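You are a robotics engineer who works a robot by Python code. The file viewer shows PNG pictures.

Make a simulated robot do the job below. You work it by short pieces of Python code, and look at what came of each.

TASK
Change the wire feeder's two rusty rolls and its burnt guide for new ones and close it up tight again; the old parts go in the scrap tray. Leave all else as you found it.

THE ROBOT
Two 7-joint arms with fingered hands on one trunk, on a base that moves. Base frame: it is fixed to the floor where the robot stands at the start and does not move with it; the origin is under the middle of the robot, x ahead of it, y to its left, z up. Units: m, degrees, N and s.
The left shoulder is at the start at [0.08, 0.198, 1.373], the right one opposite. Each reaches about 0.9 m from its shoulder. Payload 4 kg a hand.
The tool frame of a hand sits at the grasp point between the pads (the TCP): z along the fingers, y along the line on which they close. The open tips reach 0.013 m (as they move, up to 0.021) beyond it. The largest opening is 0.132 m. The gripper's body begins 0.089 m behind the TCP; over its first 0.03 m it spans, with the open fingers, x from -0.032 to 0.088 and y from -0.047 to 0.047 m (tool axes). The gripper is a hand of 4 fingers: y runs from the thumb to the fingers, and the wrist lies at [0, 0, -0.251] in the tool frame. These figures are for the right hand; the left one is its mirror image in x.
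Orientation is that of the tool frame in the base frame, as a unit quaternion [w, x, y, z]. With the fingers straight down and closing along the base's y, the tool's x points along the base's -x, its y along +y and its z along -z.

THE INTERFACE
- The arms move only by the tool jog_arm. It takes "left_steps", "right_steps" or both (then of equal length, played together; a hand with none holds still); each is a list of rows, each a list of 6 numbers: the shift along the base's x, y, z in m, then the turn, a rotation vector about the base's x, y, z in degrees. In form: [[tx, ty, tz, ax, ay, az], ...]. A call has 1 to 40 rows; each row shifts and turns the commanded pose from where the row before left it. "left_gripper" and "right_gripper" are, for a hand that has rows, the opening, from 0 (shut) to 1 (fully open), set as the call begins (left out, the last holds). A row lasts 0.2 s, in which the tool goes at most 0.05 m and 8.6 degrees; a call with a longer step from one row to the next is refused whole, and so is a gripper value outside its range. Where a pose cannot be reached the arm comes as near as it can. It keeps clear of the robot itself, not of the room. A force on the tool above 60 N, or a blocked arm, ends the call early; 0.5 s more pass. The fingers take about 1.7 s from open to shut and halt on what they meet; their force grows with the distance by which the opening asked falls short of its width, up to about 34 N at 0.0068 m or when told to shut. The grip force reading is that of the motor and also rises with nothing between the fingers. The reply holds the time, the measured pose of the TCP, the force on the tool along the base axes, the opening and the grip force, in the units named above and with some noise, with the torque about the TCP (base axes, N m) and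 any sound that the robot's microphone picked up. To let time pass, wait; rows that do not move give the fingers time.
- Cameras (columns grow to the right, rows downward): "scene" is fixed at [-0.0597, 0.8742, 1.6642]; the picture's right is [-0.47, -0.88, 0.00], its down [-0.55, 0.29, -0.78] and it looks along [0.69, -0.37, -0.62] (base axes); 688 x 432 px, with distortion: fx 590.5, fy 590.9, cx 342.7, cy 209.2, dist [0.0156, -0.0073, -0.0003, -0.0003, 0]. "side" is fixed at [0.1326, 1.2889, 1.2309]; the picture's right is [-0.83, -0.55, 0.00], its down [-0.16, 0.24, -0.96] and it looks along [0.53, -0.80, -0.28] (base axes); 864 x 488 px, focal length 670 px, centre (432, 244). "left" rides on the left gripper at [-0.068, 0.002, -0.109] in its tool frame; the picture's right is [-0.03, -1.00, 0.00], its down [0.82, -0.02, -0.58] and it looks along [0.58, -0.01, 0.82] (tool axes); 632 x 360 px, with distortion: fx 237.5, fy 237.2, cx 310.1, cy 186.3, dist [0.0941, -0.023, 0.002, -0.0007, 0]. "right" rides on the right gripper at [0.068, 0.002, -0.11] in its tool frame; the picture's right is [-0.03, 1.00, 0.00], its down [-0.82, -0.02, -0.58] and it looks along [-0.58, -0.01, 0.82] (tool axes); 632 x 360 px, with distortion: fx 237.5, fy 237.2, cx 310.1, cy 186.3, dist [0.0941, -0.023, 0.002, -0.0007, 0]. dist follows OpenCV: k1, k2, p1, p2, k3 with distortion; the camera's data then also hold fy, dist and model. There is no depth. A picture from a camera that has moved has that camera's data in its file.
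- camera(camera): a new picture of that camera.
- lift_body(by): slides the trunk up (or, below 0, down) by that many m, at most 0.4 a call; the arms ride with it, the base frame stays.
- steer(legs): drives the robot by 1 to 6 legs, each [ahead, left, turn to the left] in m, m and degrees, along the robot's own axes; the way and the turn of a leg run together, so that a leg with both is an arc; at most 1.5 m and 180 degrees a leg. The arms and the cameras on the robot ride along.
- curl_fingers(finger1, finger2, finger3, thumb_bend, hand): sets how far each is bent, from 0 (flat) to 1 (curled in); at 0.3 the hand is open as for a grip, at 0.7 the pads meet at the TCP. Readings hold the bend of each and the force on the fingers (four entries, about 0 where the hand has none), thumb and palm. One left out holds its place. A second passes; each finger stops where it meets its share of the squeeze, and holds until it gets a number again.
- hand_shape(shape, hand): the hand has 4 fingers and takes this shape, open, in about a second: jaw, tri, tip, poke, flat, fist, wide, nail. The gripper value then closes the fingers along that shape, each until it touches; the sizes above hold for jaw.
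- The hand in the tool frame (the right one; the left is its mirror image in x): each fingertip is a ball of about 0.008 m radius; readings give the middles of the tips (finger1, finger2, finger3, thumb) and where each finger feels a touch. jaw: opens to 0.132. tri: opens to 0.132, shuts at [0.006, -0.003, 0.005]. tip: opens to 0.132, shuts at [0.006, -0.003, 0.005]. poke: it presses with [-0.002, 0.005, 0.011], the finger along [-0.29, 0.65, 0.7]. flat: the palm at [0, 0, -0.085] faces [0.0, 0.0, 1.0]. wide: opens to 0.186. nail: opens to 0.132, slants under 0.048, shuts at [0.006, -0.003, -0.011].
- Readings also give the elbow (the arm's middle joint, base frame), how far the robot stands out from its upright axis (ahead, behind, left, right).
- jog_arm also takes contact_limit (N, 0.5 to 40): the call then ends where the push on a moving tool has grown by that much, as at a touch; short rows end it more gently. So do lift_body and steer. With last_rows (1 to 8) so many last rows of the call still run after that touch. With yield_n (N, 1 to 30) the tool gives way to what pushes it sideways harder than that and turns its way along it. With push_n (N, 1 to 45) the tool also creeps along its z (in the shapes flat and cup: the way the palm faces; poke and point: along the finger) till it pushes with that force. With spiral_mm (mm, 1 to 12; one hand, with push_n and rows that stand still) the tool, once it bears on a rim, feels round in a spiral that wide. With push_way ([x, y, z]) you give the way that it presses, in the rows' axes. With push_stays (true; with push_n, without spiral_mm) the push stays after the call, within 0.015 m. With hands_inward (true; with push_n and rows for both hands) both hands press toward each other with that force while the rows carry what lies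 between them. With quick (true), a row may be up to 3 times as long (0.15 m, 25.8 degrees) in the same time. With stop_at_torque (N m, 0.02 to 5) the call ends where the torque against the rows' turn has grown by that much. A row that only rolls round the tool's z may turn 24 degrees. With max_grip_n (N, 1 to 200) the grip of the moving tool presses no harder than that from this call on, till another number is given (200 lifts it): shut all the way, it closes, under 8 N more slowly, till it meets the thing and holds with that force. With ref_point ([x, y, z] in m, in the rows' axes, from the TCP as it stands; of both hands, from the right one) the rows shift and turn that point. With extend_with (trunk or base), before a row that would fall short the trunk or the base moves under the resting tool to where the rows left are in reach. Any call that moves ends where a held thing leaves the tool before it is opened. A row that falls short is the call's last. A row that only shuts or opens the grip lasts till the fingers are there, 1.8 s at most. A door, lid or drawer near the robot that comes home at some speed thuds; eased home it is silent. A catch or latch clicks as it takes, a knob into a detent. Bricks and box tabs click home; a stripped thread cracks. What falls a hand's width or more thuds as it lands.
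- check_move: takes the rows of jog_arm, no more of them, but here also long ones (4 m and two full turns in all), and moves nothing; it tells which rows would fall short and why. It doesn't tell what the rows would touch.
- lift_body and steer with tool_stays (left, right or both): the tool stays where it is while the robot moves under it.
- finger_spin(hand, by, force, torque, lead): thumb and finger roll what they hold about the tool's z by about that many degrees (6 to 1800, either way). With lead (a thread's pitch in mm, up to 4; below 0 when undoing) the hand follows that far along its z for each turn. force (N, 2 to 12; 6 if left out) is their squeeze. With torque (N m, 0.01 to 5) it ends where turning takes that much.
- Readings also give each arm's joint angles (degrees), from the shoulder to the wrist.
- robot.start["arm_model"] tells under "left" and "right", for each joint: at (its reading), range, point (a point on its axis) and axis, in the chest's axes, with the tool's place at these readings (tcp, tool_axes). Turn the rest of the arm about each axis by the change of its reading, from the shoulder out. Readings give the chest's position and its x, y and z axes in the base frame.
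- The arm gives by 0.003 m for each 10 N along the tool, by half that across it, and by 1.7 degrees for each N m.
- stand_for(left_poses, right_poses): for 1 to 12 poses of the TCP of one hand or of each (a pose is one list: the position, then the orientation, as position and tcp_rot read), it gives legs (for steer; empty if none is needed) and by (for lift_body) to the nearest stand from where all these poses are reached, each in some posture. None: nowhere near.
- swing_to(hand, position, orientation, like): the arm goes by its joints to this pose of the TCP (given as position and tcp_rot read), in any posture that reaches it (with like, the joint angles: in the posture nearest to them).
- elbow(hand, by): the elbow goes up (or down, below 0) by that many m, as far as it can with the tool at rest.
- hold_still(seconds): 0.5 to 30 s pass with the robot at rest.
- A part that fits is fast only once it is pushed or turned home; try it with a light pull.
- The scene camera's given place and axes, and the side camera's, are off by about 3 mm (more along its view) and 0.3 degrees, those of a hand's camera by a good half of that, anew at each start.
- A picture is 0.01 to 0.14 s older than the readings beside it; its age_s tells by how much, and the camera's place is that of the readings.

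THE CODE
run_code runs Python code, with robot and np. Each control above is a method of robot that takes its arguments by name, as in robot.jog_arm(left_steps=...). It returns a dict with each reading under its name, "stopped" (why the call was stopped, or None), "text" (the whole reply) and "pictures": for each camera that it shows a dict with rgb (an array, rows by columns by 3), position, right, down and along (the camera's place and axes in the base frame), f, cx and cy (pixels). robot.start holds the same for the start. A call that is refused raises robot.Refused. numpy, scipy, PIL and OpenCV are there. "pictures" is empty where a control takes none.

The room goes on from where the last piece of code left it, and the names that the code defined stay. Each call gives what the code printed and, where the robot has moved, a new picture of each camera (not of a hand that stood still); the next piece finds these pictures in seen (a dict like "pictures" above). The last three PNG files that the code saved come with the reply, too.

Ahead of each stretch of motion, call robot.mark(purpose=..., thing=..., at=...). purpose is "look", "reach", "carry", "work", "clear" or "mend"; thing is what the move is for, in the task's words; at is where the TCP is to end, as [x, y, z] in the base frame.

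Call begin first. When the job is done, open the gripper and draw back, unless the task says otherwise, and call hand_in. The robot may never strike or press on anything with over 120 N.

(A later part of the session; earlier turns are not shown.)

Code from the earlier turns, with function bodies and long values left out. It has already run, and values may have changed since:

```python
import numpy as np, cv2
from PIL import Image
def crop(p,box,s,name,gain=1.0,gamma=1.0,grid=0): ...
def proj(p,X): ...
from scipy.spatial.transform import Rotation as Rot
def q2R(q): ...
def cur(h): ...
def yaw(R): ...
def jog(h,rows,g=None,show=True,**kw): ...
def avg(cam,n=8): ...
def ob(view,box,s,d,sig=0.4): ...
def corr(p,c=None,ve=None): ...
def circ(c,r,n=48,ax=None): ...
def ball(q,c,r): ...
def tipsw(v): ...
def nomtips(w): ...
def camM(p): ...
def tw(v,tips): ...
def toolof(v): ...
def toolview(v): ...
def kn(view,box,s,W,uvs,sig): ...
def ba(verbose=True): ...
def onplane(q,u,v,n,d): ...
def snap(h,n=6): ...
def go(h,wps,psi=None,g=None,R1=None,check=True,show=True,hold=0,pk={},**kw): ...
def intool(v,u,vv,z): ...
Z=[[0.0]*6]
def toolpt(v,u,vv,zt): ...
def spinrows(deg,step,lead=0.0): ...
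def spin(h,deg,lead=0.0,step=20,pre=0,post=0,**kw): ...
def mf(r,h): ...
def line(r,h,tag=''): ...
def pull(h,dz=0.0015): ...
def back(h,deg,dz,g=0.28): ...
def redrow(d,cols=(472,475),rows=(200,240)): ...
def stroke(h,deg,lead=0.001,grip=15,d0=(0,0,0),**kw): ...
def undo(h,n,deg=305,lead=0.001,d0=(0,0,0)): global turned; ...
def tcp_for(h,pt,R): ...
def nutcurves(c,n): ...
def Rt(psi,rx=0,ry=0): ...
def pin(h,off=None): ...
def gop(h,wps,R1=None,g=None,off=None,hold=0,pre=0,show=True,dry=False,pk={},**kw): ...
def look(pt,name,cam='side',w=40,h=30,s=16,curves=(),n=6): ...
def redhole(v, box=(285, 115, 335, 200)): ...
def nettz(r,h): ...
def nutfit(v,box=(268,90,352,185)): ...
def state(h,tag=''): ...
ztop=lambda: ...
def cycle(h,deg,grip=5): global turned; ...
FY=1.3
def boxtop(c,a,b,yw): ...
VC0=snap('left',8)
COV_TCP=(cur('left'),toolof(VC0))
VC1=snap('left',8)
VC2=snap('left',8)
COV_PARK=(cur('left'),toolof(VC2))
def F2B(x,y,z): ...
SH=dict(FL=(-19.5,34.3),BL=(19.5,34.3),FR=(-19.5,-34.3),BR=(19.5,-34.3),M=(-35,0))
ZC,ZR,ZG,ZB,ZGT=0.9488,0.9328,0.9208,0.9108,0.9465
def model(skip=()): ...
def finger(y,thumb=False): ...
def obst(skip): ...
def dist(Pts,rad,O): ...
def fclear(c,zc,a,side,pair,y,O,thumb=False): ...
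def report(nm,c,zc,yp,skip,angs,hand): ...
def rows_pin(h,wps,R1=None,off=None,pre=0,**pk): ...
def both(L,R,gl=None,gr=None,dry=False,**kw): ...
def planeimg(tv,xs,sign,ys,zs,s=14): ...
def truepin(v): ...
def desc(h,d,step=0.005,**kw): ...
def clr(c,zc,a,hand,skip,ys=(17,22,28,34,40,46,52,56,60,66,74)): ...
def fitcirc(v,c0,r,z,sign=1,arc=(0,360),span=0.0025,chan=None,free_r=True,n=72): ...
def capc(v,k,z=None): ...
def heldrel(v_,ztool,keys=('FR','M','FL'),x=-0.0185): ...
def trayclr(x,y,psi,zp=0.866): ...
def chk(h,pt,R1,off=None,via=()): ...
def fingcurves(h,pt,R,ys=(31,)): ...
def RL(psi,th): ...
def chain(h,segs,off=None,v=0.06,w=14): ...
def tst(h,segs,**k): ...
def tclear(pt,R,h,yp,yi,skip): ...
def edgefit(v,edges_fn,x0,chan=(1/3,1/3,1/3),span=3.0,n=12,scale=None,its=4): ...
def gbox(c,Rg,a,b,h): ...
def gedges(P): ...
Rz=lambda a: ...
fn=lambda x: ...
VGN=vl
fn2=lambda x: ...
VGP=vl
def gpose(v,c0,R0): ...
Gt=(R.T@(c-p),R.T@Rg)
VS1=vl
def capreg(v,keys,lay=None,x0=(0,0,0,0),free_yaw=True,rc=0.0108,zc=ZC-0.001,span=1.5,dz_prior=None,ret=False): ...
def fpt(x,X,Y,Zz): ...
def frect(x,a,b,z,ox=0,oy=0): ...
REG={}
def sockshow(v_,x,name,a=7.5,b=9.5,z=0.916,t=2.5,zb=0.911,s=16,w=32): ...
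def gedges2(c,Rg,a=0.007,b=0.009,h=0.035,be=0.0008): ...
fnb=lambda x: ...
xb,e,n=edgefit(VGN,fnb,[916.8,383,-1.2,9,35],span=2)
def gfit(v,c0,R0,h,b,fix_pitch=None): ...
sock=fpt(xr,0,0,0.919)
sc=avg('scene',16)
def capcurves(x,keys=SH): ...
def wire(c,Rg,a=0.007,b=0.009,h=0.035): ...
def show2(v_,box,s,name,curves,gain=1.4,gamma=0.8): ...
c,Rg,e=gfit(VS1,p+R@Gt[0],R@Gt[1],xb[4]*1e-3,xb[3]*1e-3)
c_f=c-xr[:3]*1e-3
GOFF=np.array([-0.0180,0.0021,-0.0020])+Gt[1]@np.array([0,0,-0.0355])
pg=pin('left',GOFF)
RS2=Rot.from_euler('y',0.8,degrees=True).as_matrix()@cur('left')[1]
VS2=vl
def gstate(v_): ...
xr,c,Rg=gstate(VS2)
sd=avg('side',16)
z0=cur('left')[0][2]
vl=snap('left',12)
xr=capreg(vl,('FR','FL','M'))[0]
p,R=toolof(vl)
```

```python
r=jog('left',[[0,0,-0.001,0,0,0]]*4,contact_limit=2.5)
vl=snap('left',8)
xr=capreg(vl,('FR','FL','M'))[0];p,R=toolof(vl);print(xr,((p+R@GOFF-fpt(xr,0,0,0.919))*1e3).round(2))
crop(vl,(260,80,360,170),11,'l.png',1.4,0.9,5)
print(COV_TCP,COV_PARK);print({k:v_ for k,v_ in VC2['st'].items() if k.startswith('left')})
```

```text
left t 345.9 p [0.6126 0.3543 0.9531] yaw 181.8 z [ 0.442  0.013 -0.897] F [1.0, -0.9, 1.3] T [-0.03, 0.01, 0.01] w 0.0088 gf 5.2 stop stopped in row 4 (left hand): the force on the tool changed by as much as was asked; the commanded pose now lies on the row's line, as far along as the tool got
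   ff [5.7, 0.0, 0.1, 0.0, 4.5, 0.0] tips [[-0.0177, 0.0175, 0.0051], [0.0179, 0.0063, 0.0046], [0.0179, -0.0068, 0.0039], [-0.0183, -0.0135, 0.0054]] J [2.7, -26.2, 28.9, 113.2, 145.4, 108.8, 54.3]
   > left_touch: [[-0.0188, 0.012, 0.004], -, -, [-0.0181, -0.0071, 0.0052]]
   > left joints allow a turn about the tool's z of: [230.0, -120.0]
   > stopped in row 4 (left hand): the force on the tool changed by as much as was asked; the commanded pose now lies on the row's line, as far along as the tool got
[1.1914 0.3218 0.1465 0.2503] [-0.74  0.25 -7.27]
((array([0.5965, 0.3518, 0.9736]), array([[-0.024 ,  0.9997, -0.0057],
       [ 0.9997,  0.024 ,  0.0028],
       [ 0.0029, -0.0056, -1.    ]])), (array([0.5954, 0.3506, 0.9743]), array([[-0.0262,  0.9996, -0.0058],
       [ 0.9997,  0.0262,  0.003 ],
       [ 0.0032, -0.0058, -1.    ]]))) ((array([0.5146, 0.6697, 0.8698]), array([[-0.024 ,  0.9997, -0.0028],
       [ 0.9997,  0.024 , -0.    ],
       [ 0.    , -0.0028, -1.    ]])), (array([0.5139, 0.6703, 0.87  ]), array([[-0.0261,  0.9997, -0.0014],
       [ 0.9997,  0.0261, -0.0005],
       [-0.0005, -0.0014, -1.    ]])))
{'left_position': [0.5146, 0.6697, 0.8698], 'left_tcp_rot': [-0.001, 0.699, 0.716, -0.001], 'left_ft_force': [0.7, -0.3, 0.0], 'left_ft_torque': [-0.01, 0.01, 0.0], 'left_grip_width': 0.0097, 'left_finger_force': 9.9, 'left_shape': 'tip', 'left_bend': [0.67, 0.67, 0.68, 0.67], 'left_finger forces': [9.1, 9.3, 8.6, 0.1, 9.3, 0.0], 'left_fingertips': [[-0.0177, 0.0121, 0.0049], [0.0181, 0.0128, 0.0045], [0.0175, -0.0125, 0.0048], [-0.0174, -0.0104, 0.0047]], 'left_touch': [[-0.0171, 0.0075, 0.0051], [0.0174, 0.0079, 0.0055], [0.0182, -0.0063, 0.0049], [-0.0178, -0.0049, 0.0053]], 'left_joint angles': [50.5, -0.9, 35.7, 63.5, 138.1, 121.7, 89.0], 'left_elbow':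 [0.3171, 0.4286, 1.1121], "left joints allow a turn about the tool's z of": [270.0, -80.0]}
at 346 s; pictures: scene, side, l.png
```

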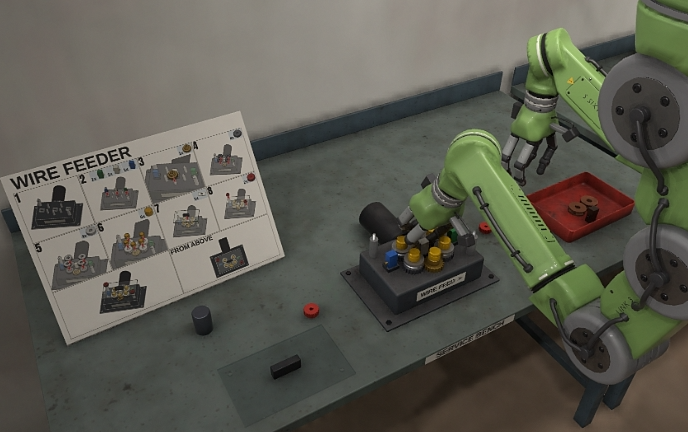

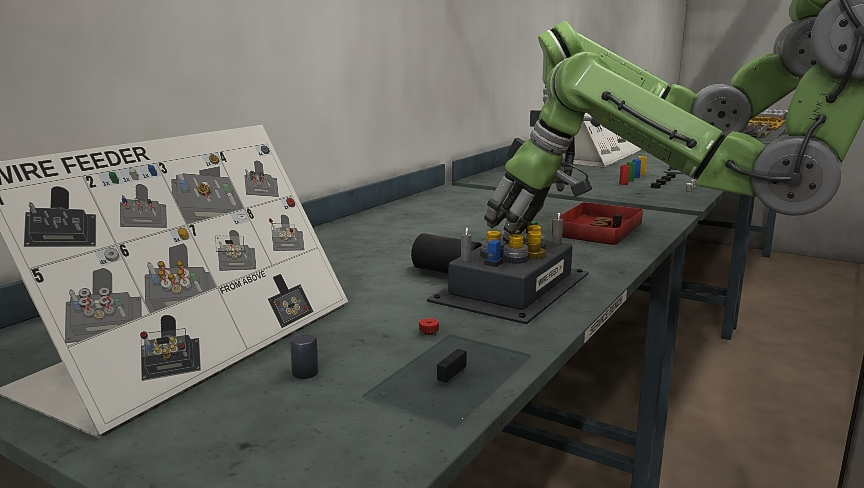

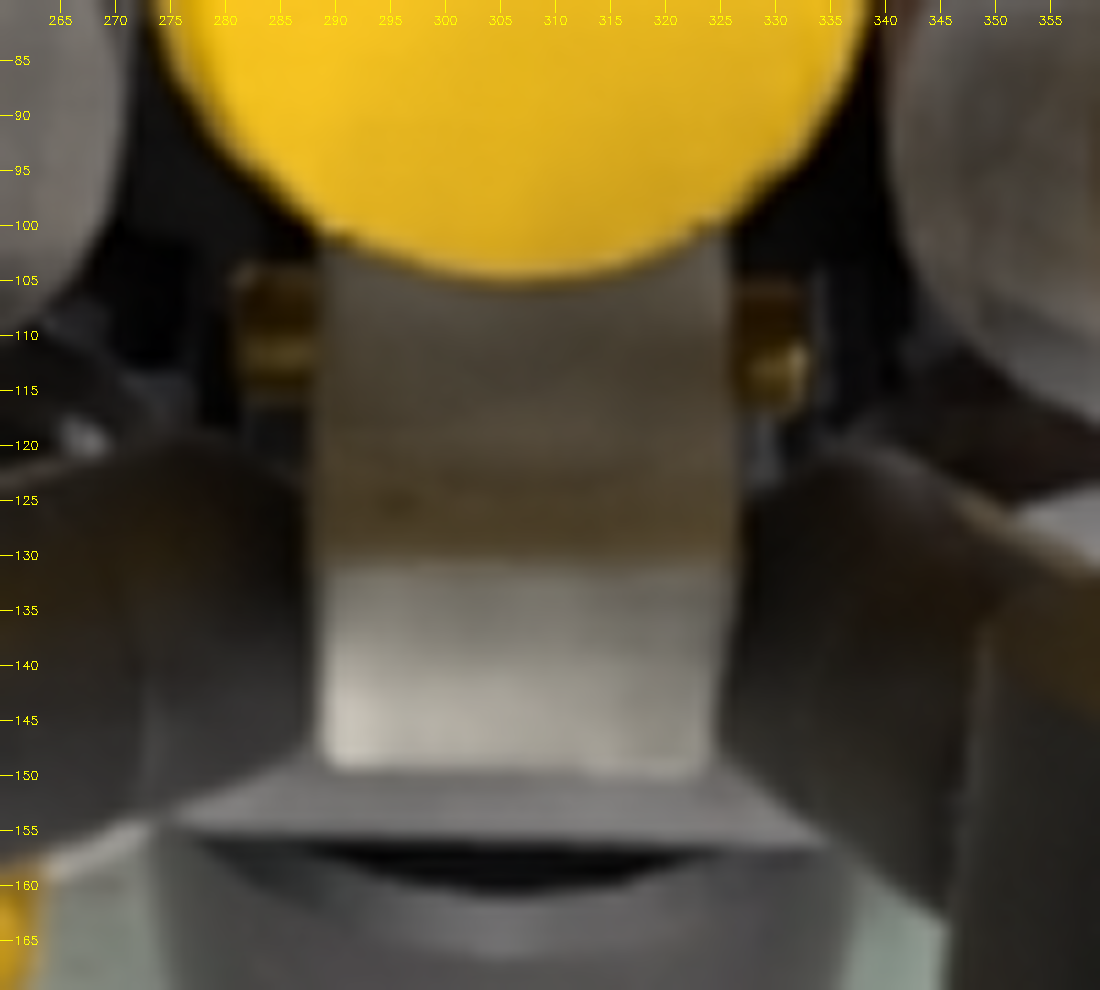

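```python
robot.mark(purpose='clear',thing='new guide',at=[0.614,0.354,0.995])
r=jog('left',[[0.0008,0,0.0007,0,0,0]]+Z,g=0.18,show=False);line(r,'left');print(r['left_fingertips'])
p0=cur('left')[0];cp=COV_PARK[0][0]
robot.mark(purpose='reach',thing='cover',at=cp.tolist())
r=go('left',[[p0[0],p0[1],0.998],[0.59,0.55,0.992],[cp[0],cp[1],0.925],[cp[0],cp[1],0.897]],psi=271.35,g=0.24,pk=dict(v=0.028,rr=0.02,turn=(0.12,0.85)))
vl=snap('left',8)
d=look(F2B(0,0,0.935),'sd.png','side',40,28,17,n=10);s=look(F2B(0,0,0.935),'sc.png','scene',40,28,17,n=10)
```

```text
t 346.8 [0.6138 0.3534 0.954 ] yaw 182 F [0.2, -1.2, 0.8] mean None T [-0.04, 0.03, 0.02] ff [0.1, 0.0, 0.0, 0.0, 0.9, 0.1] J7 54.1  []
[[-0.0178, 0.0211, 0.0051], [0.0179, 0.0106, 0.0045], [0.018, -0.0111, 0.0049], [-0.0181, -0.0162, 0.0046]]
left t 351.7 p [0.5158 0.6712 0.897 ] yaw 271.5 z [-0.006 -0.    -1.   ] F [-0.1, -0.2, -0.4] T [-0.03, 0.0, 0.02] w 0.0323 gf 0.0 stop None
   ff [0.0, 0.1, 0.0, 0.1, 0.1, 0.0] tips [[-0.0178, 0.0236, 0.0056], [0.0176, 0.0236, 0.0047], [0.0182, -0.0233, 0.0043], [-0.0173, -0.0244, 0.0054]] J [50.5, 4.5, 25.1, 76.6, 129.6, 134.9, 80.7]
   > left joints allow a turn about the tool's z of: [260.0, -90.0]
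at 352 s; pictures: scene, left, side, sd.png, sc.png
```

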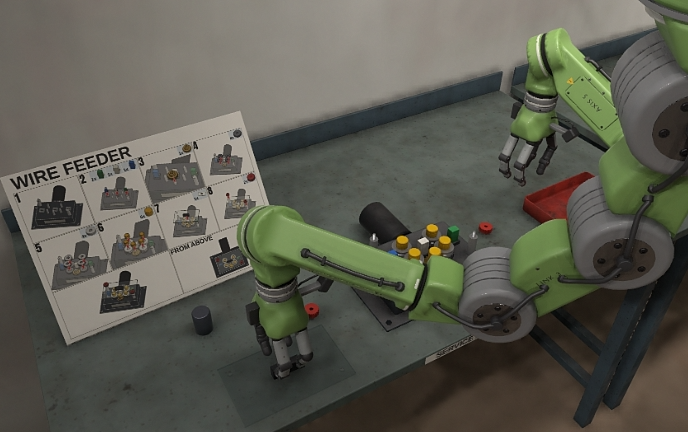

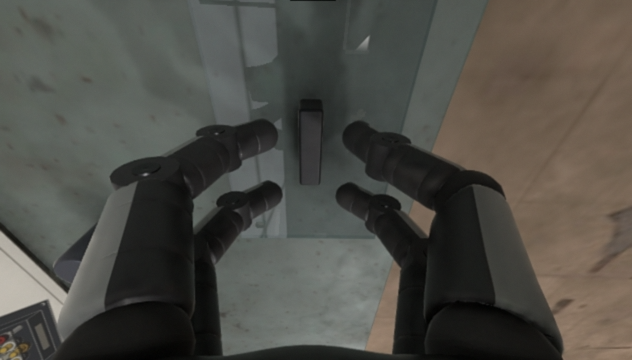

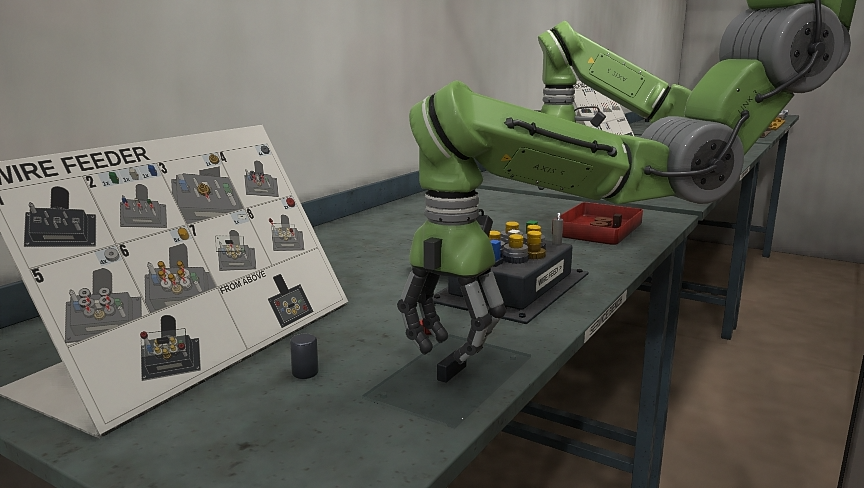

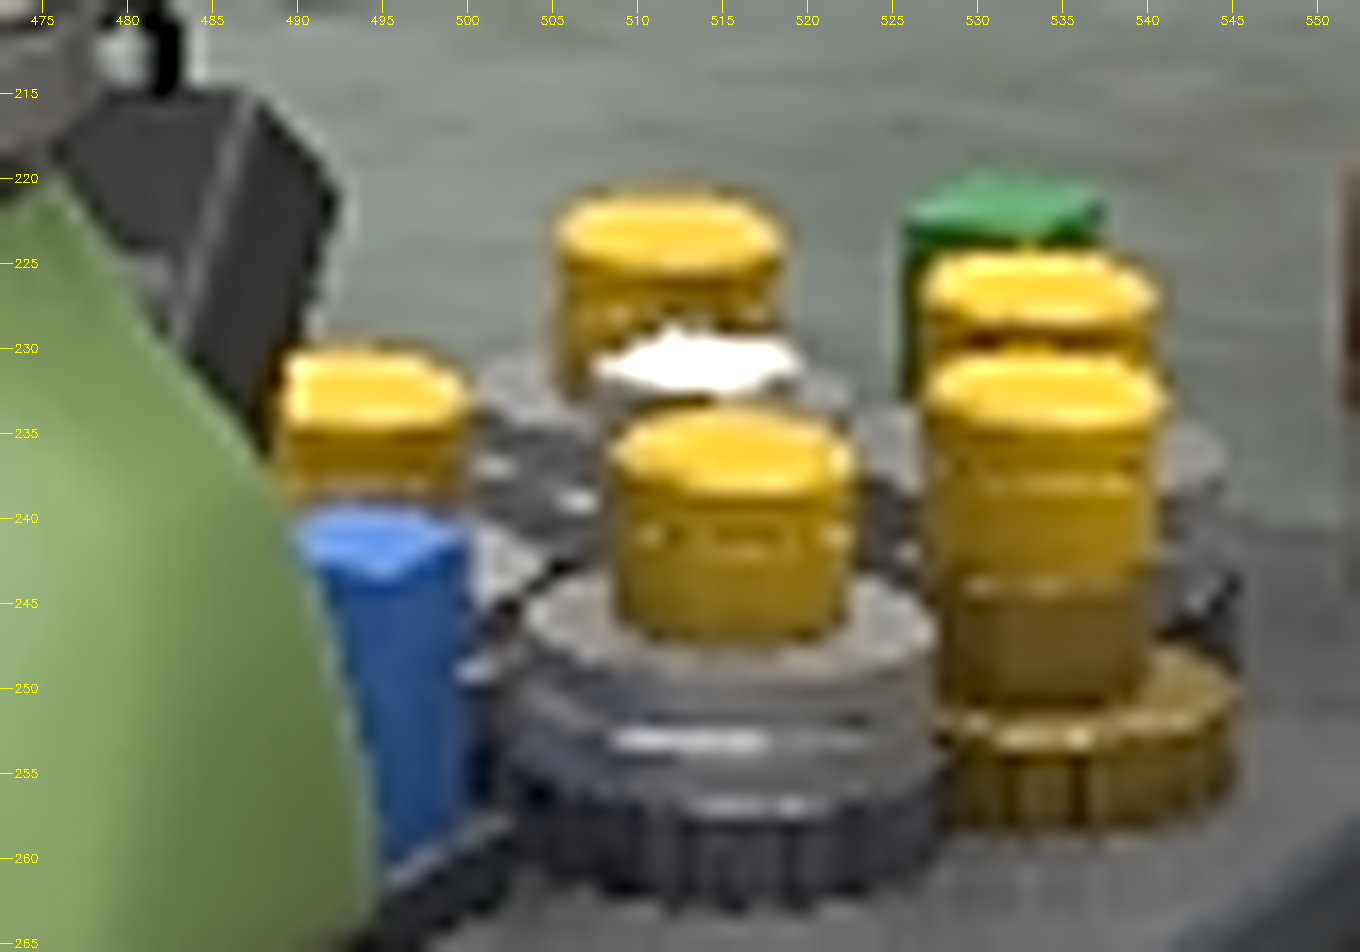

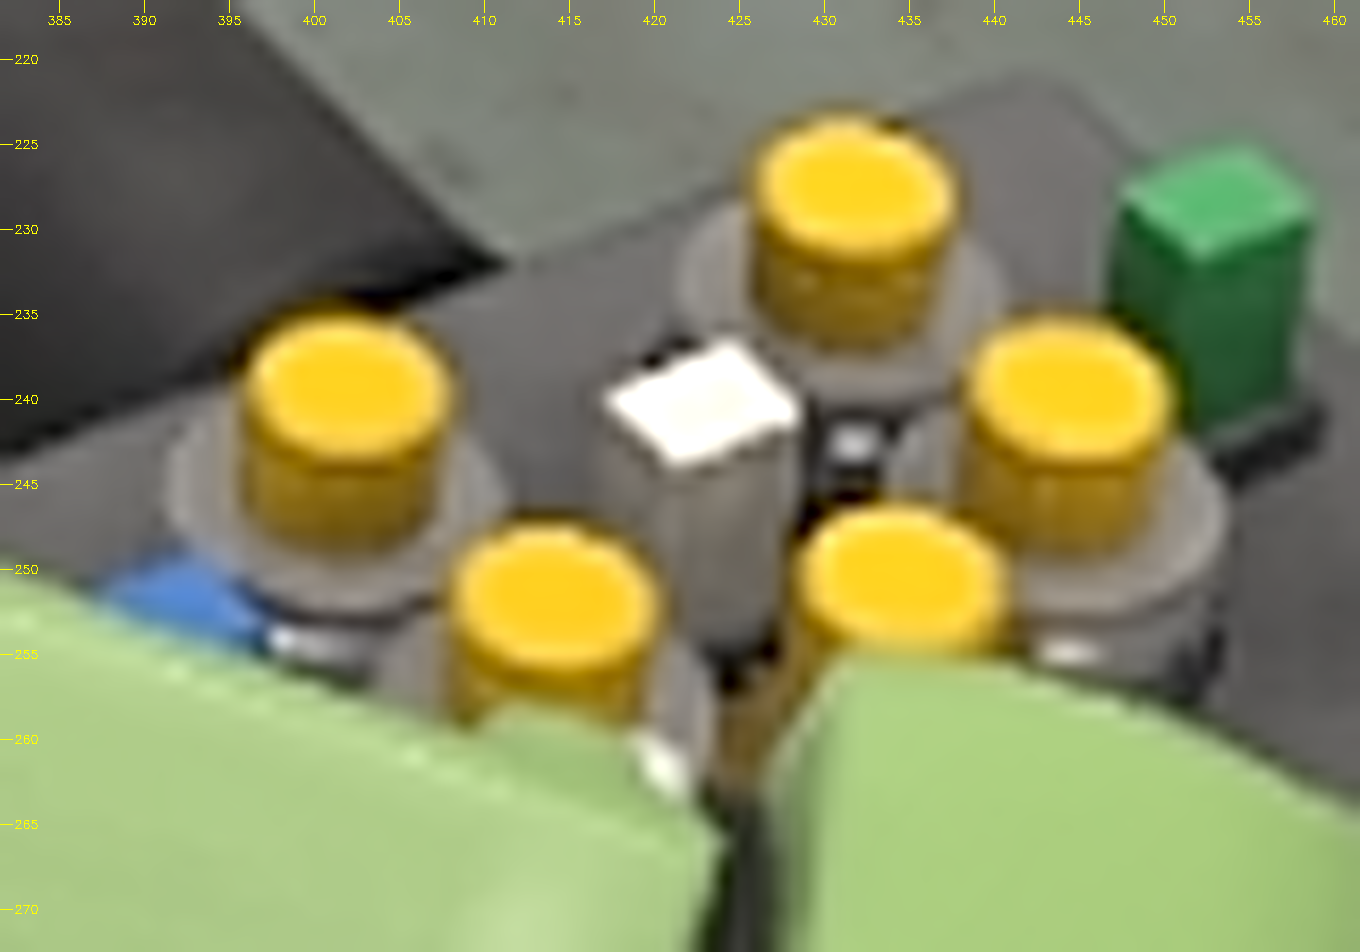

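```python
r=go('left',[[cp[0],cp[1],0.885],[cp[0],cp[1],0.8702]],psi=271.35,pk=dict(v=0.008,rr=0.004),show=False);line(r,'left')
vl=snap('left',8)
crop(vl,(250,100,370,230),7,'a.png',1.6,0.8,10);crop(VC2,(250,100,370,230),7,'b.png',1.6,0.8,10)
im=np.hstack([np.array(Image.open('a.png')),np.array(Image.open('b.png'))]);Image.fromarray(im).save('a.png')
```

```text
t 353.1 [0.5133 0.6683 0.8692] yaw 272 F [-0.1, -0.3, -0.4] mean None T [-0.01, 0.02, 0.01] ff [0.0, 0.1, 0.0, 0.0, 0.0, 0.1] J7 85.4  []
at 353 s; pictures: scene, left, side, b.png, a.png
```

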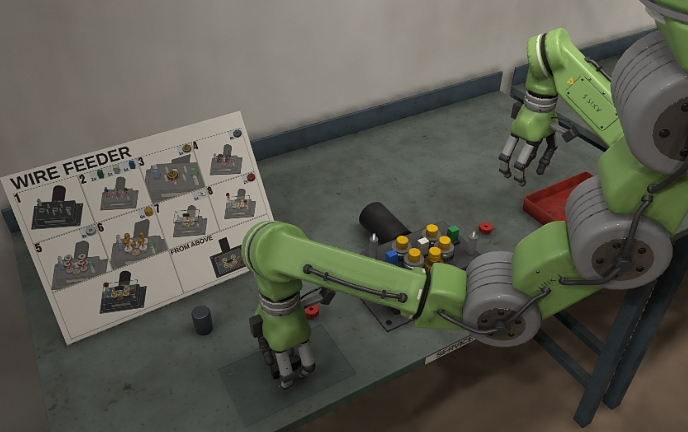

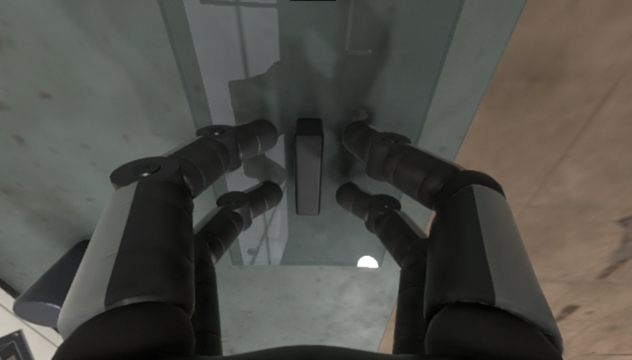

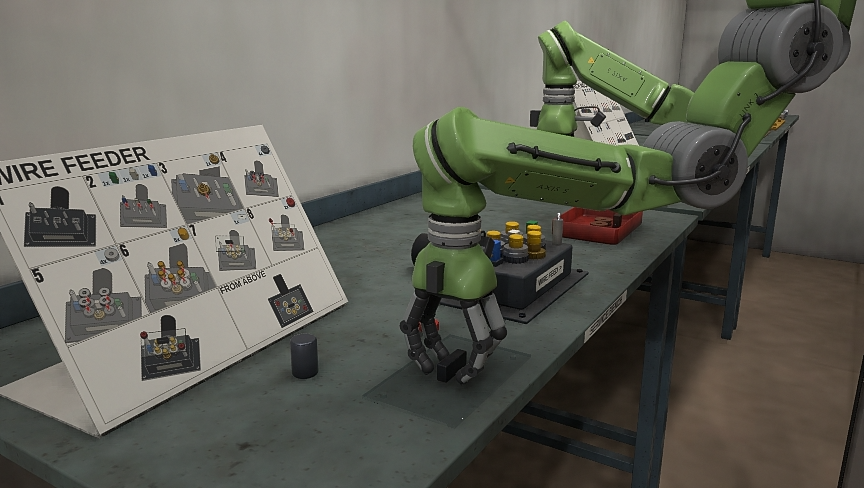

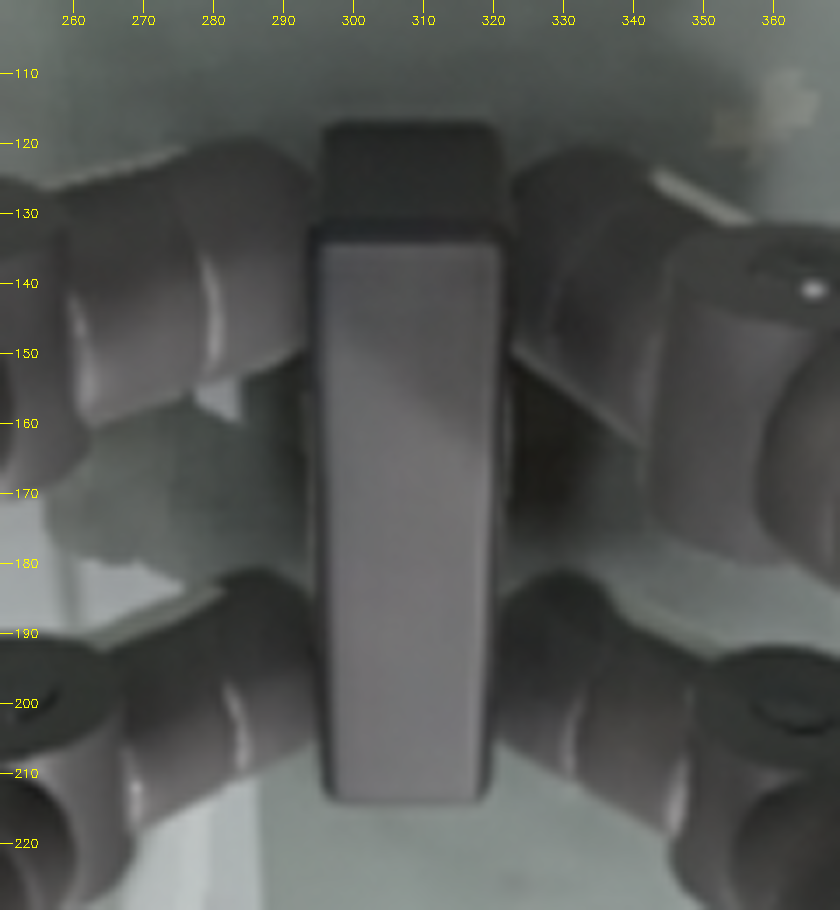

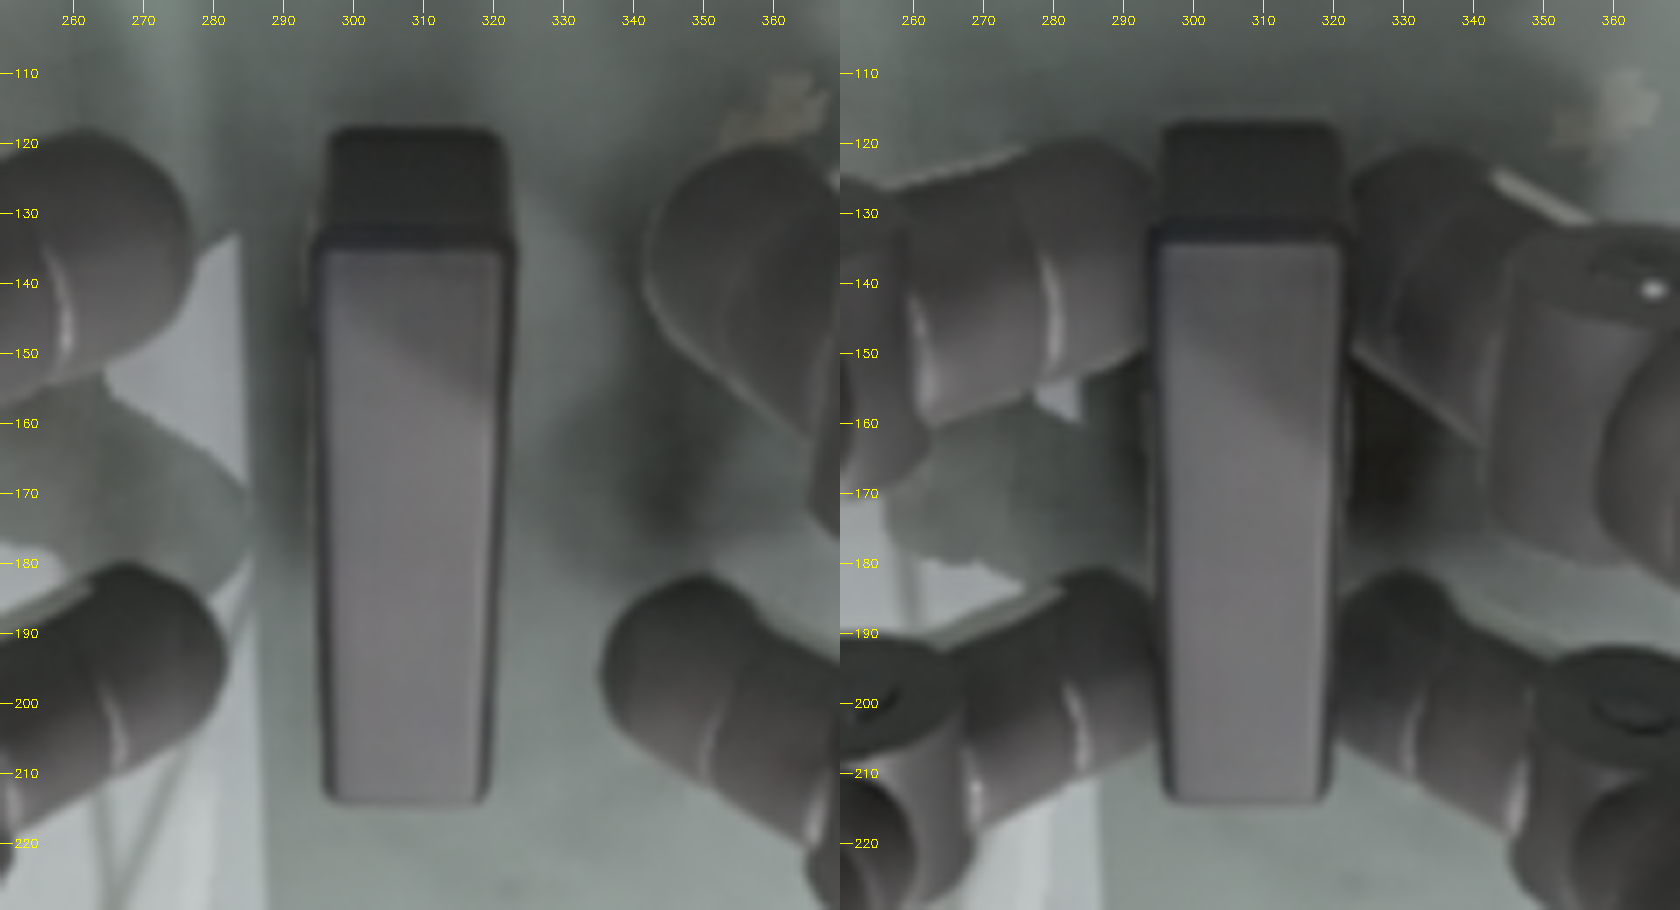

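```python
r=jog('left',Z*2,g=0.0,max_grip_n=10)
vl=snap('left',8);VCP=vl
p0=cur('left')[0];c1=np.array(VC1['st']['left_position']);print(c1,yaw(q2R(VC1['st']['left_tcp_rot']))%360)
robot.mark(purpose='carry',thing='cover',at=COV_TCP[0][0].tolist())
r=go('left',[[p0[0],p0[1],0.935],[0.575,0.60,1.003],[c1[0],c1[1]+0.02,1.003],c1],psi=271.35,pk=dict(v=0.028,rr=0.025))
vl=snap('left',10);VC3=vl
for nm,v_ in(('VC0',VC0),('VC1',VC1),('now',vl)):
    xr,e,n=capreg(v_,tuple(SH));p,R=toolof(v_);print(nm,xr.round(2),round(e,2),n,'tool in feeder',((p-fpt(xr,0,0,0))*1e3).round(2),'yaw rel',round((yaw(R)-FY-xr[3])%360,2))
crop(vl,(200,0,420,260),4,'a.png',1.3,0.8,20);crop(VC1,(200,0,420,260),4,'b.png',1.3,0.8,20)
im=np.hstack([np.array(Image.open('a.png')),np.array(Image.open('b.png'))]);Image.fromarray(im).save('a.png')
```

```text
left t 354.7 p [0.5134 0.6683 0.8688] yaw 271.6 z [ 0.004 -0.001 -1.   ] F [-1.0, 0.5, -0.4] T [-0.01, -0.03, -0.02] w 0.0094 gf 10.6 stop None
   ff [9.6, 9.4, 9.2, 0.0, 9.8, 0.0] tips [[-0.0183, 0.0129, 0.0055], [0.0178, 0.0127, 0.0052], [0.0174, -0.0114, 0.005], [-0.018, -0.0111, 0.0047]] J [50.6, 5.1, 20.9, 76.3, 134.8, 127.6, 85.5]
   > left_mean force: [0.02, -0.06, 0.05]
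   > left_touch: [[-0.0185, 0.0077, 0.0053], [0.0182, 0.0071, 0.0047], [0.0182, -0.0072, 0.0056], [-0.0173, -0.0062, 0.0041]]
   > right_mean force: [0.08, 0.05, -0.03]
   > left joints allow a turn about the tool's z of: [260.0, -90.0]
[0.5966 0.3517 0.9991] 271.37682926634113
left t 358.7 p [0.5973 0.3512 1.0001] yaw 271.0 z [ 0.001  0.004 -1.   ] F [0.1, -0.1, -1.6] T [0.02, 0.0, 0.02] w 0.0094 gf 10.3 stop None
   ff [9.4, 9.2, 9.0, 0.1, 9.7, 0.0] tips [[-0.0183, 0.0129, 0.0055], [0.018, 0.0125, 0.0048], [0.0174, -0.0114, 0.005], [-0.0186, -0.0117, 0.0048]] J [2.0, -24.2, 65.5, 77.1, 104.5, 165.0, 103.7]
   > left_touch: [[-0.0181, 0.0084, 0.0053], [0.0179, 0.0069, 0.0058], [0.018, -0.0075, 0.0053], [-0.0183, -0.0065, 0.0046]]
   > left joints allow a turn about the tool's z of: [300.0, -60.0]
VC0 [0.22 0.22 1.   0.41] 0.2 129 tool in feeder [  0.02  -0.71 973.33] yaw rel 269.79
VC1 [-0.5  -0.01 -0.54  0.21] 0.25 215 tool in feeder [   0.27   -1.34 1000.22] yaw rel 270.02
now [0.88 0.22 0.33 0.13] 0.2 223 tool in feeder [  -0.08   -0.37 1001.12] yaw rel 269.66
at 359 s; pictures: scene, left, side, b.png, a.png
```

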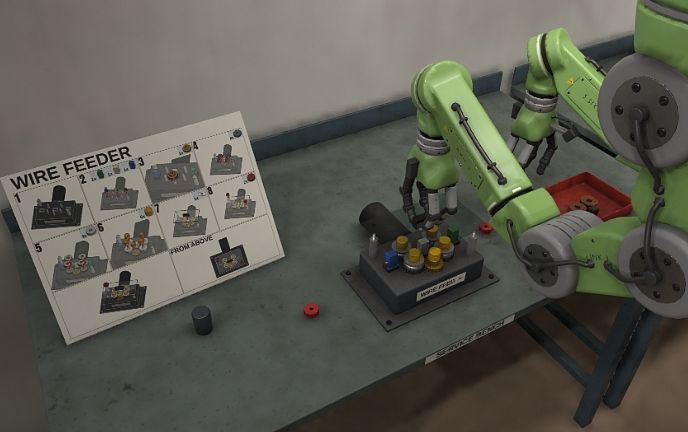

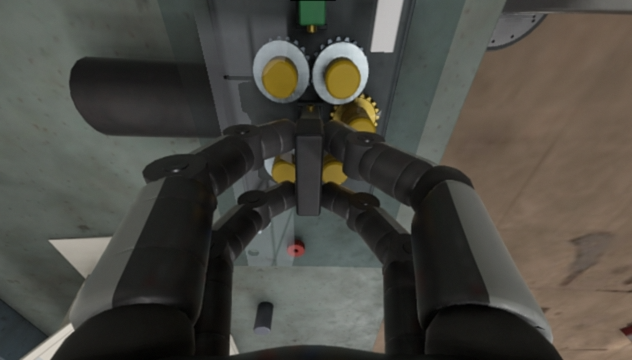

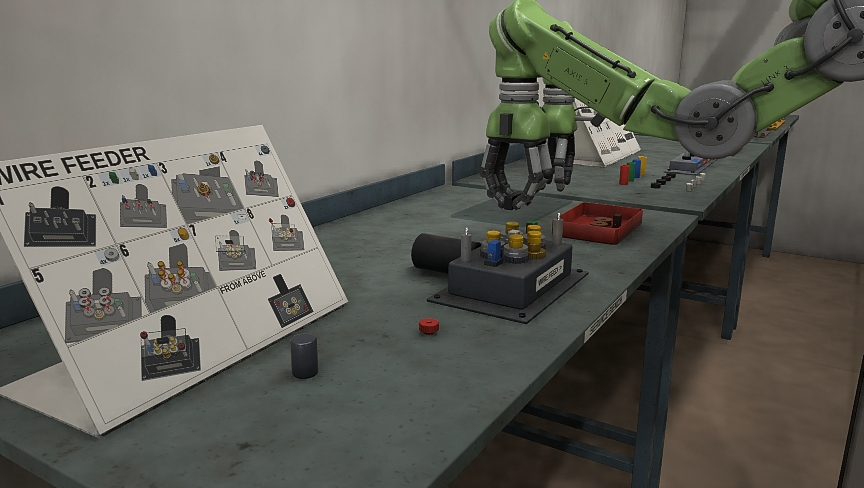

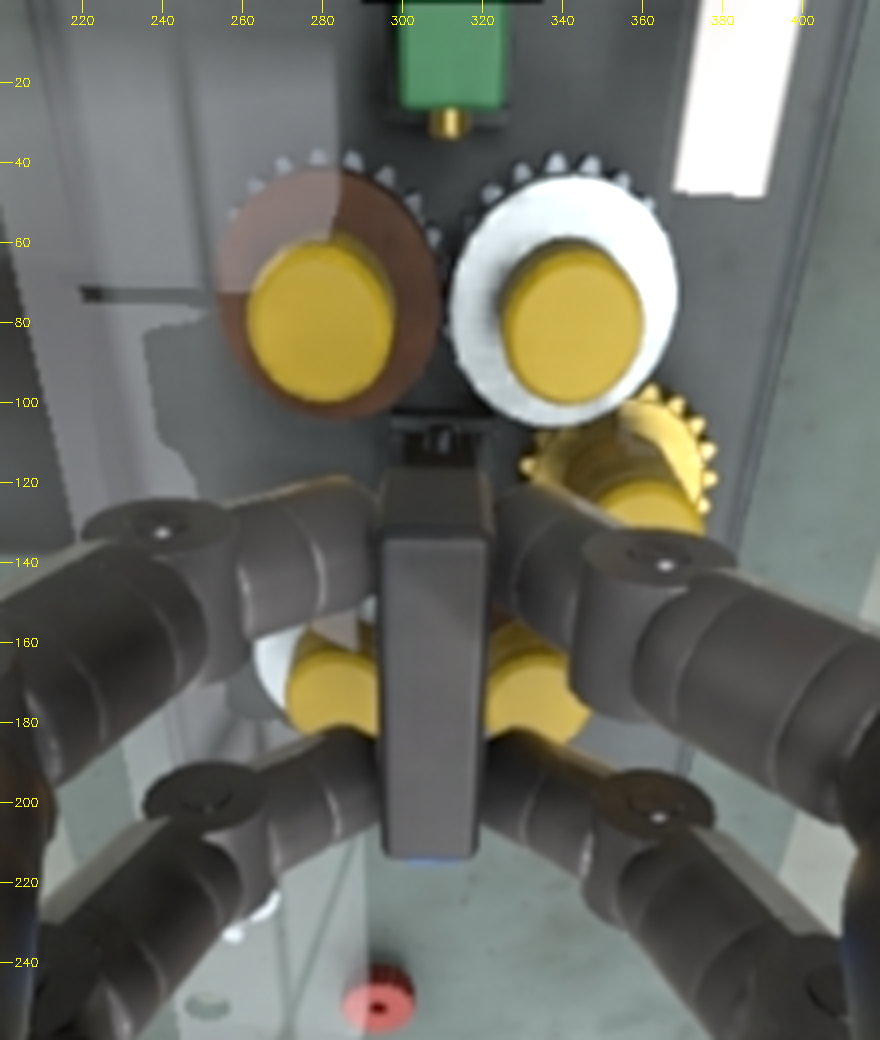

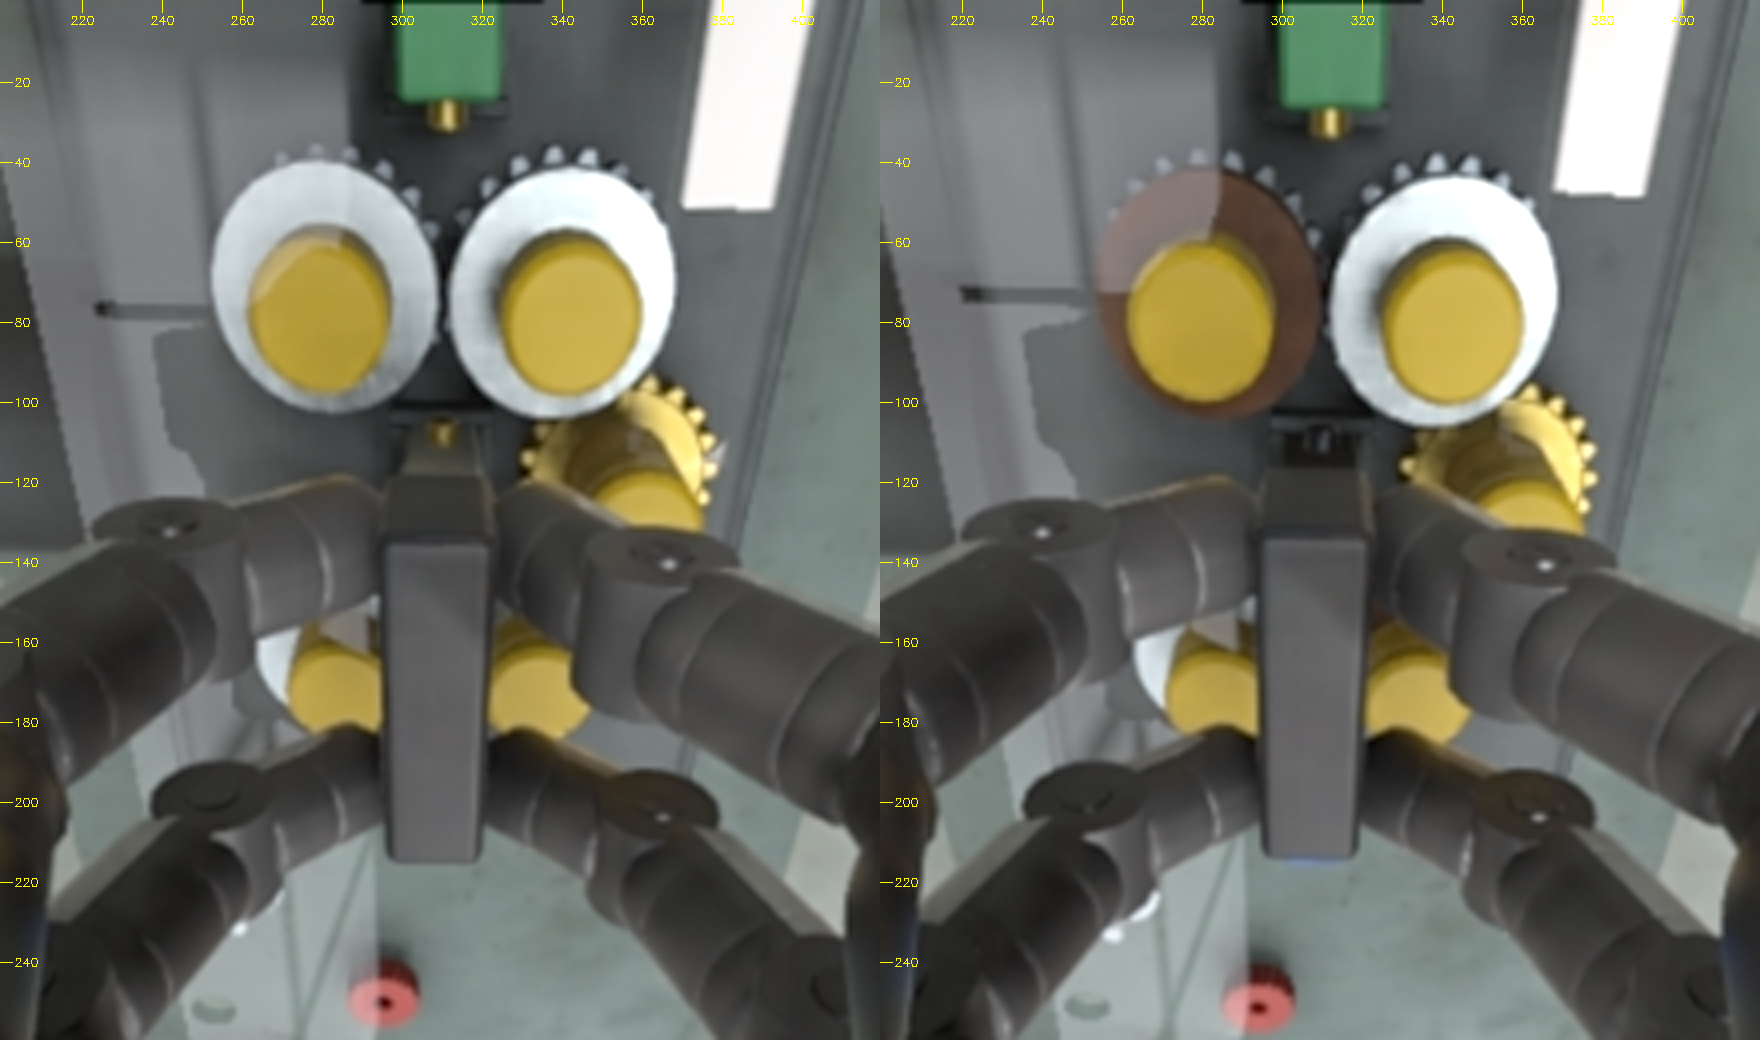

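```python
r=jog('left',[[0.0005,-0.0006,-0.004,0,0,0.15]]+[[0,0,-0.005,0,0,0]]*2+[[0,0,-0.003,0,0,0]]*3+[[0,0,-0.002,0,0,0]]*2+[[0,0,-0.0015,0,0,0]]*3,contact_limit=4)
vl=snap('left',10);VC4=vl
xr,e,n=capreg(vl,tuple(SH));p,R=toolof(vl);print(xr.round(2),round(e,2),n,'tool in feeder',((p-fpt(xr,0,0,0))*1e3).round(2),'yaw rel',round((yaw(R)-FY-xr[3])%360,2))
d=look(F2B(0,0,0.95),'sd.png','side',75,36,10,n=10)
```

```text
left t 361.4 p [0.5971 0.3512 0.9729] yaw 271.0 z [-0.     0.003 -1.   ] F [-2.4, 1.0, -0.9] T [0.01, 0.03, 0.01] w 0.0091 gf 10.1 stop stopped in row 11 (left hand): the force on the tool changed by as much as was asked; the commanded pose now lies on the row's line, as far along as the tool got
   ff [9.0, 9.3, 10.1, 0.1, 10.2, 0.0] tips [[-0.0183, 0.0129, 0.0055], [0.018, 0.0125, 0.0048], [0.0174, -0.0114, 0.005], [-0.018, -0.0117, 0.0047]] J [2.0, -19.5, 53.4, 83.1, 109.2, 160.0, 108.4]
   > left_touch: [[-0.0176, 0.0071, 0.0053], [0.0184, 0.007, 0.0054], [0.0173, -0.0072, 0.0051], [-0.0184, -0.0073, 0.005]]
   > left joints allow a turn about the tool's z of: [300.0, -60.0]
   > stopped in row 11 (left hand): the force on the tool changed by as much as was asked; the commanded pose now lies on the row's line, as far along as the tool got
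[ 0.71  1.17 -0.76  0.37] 0.19 129 tool in feeder [  0.61  -0.81 972.82] yaw rel 269.52
at 361 s; pictures: scene, left, side, sd.png
```

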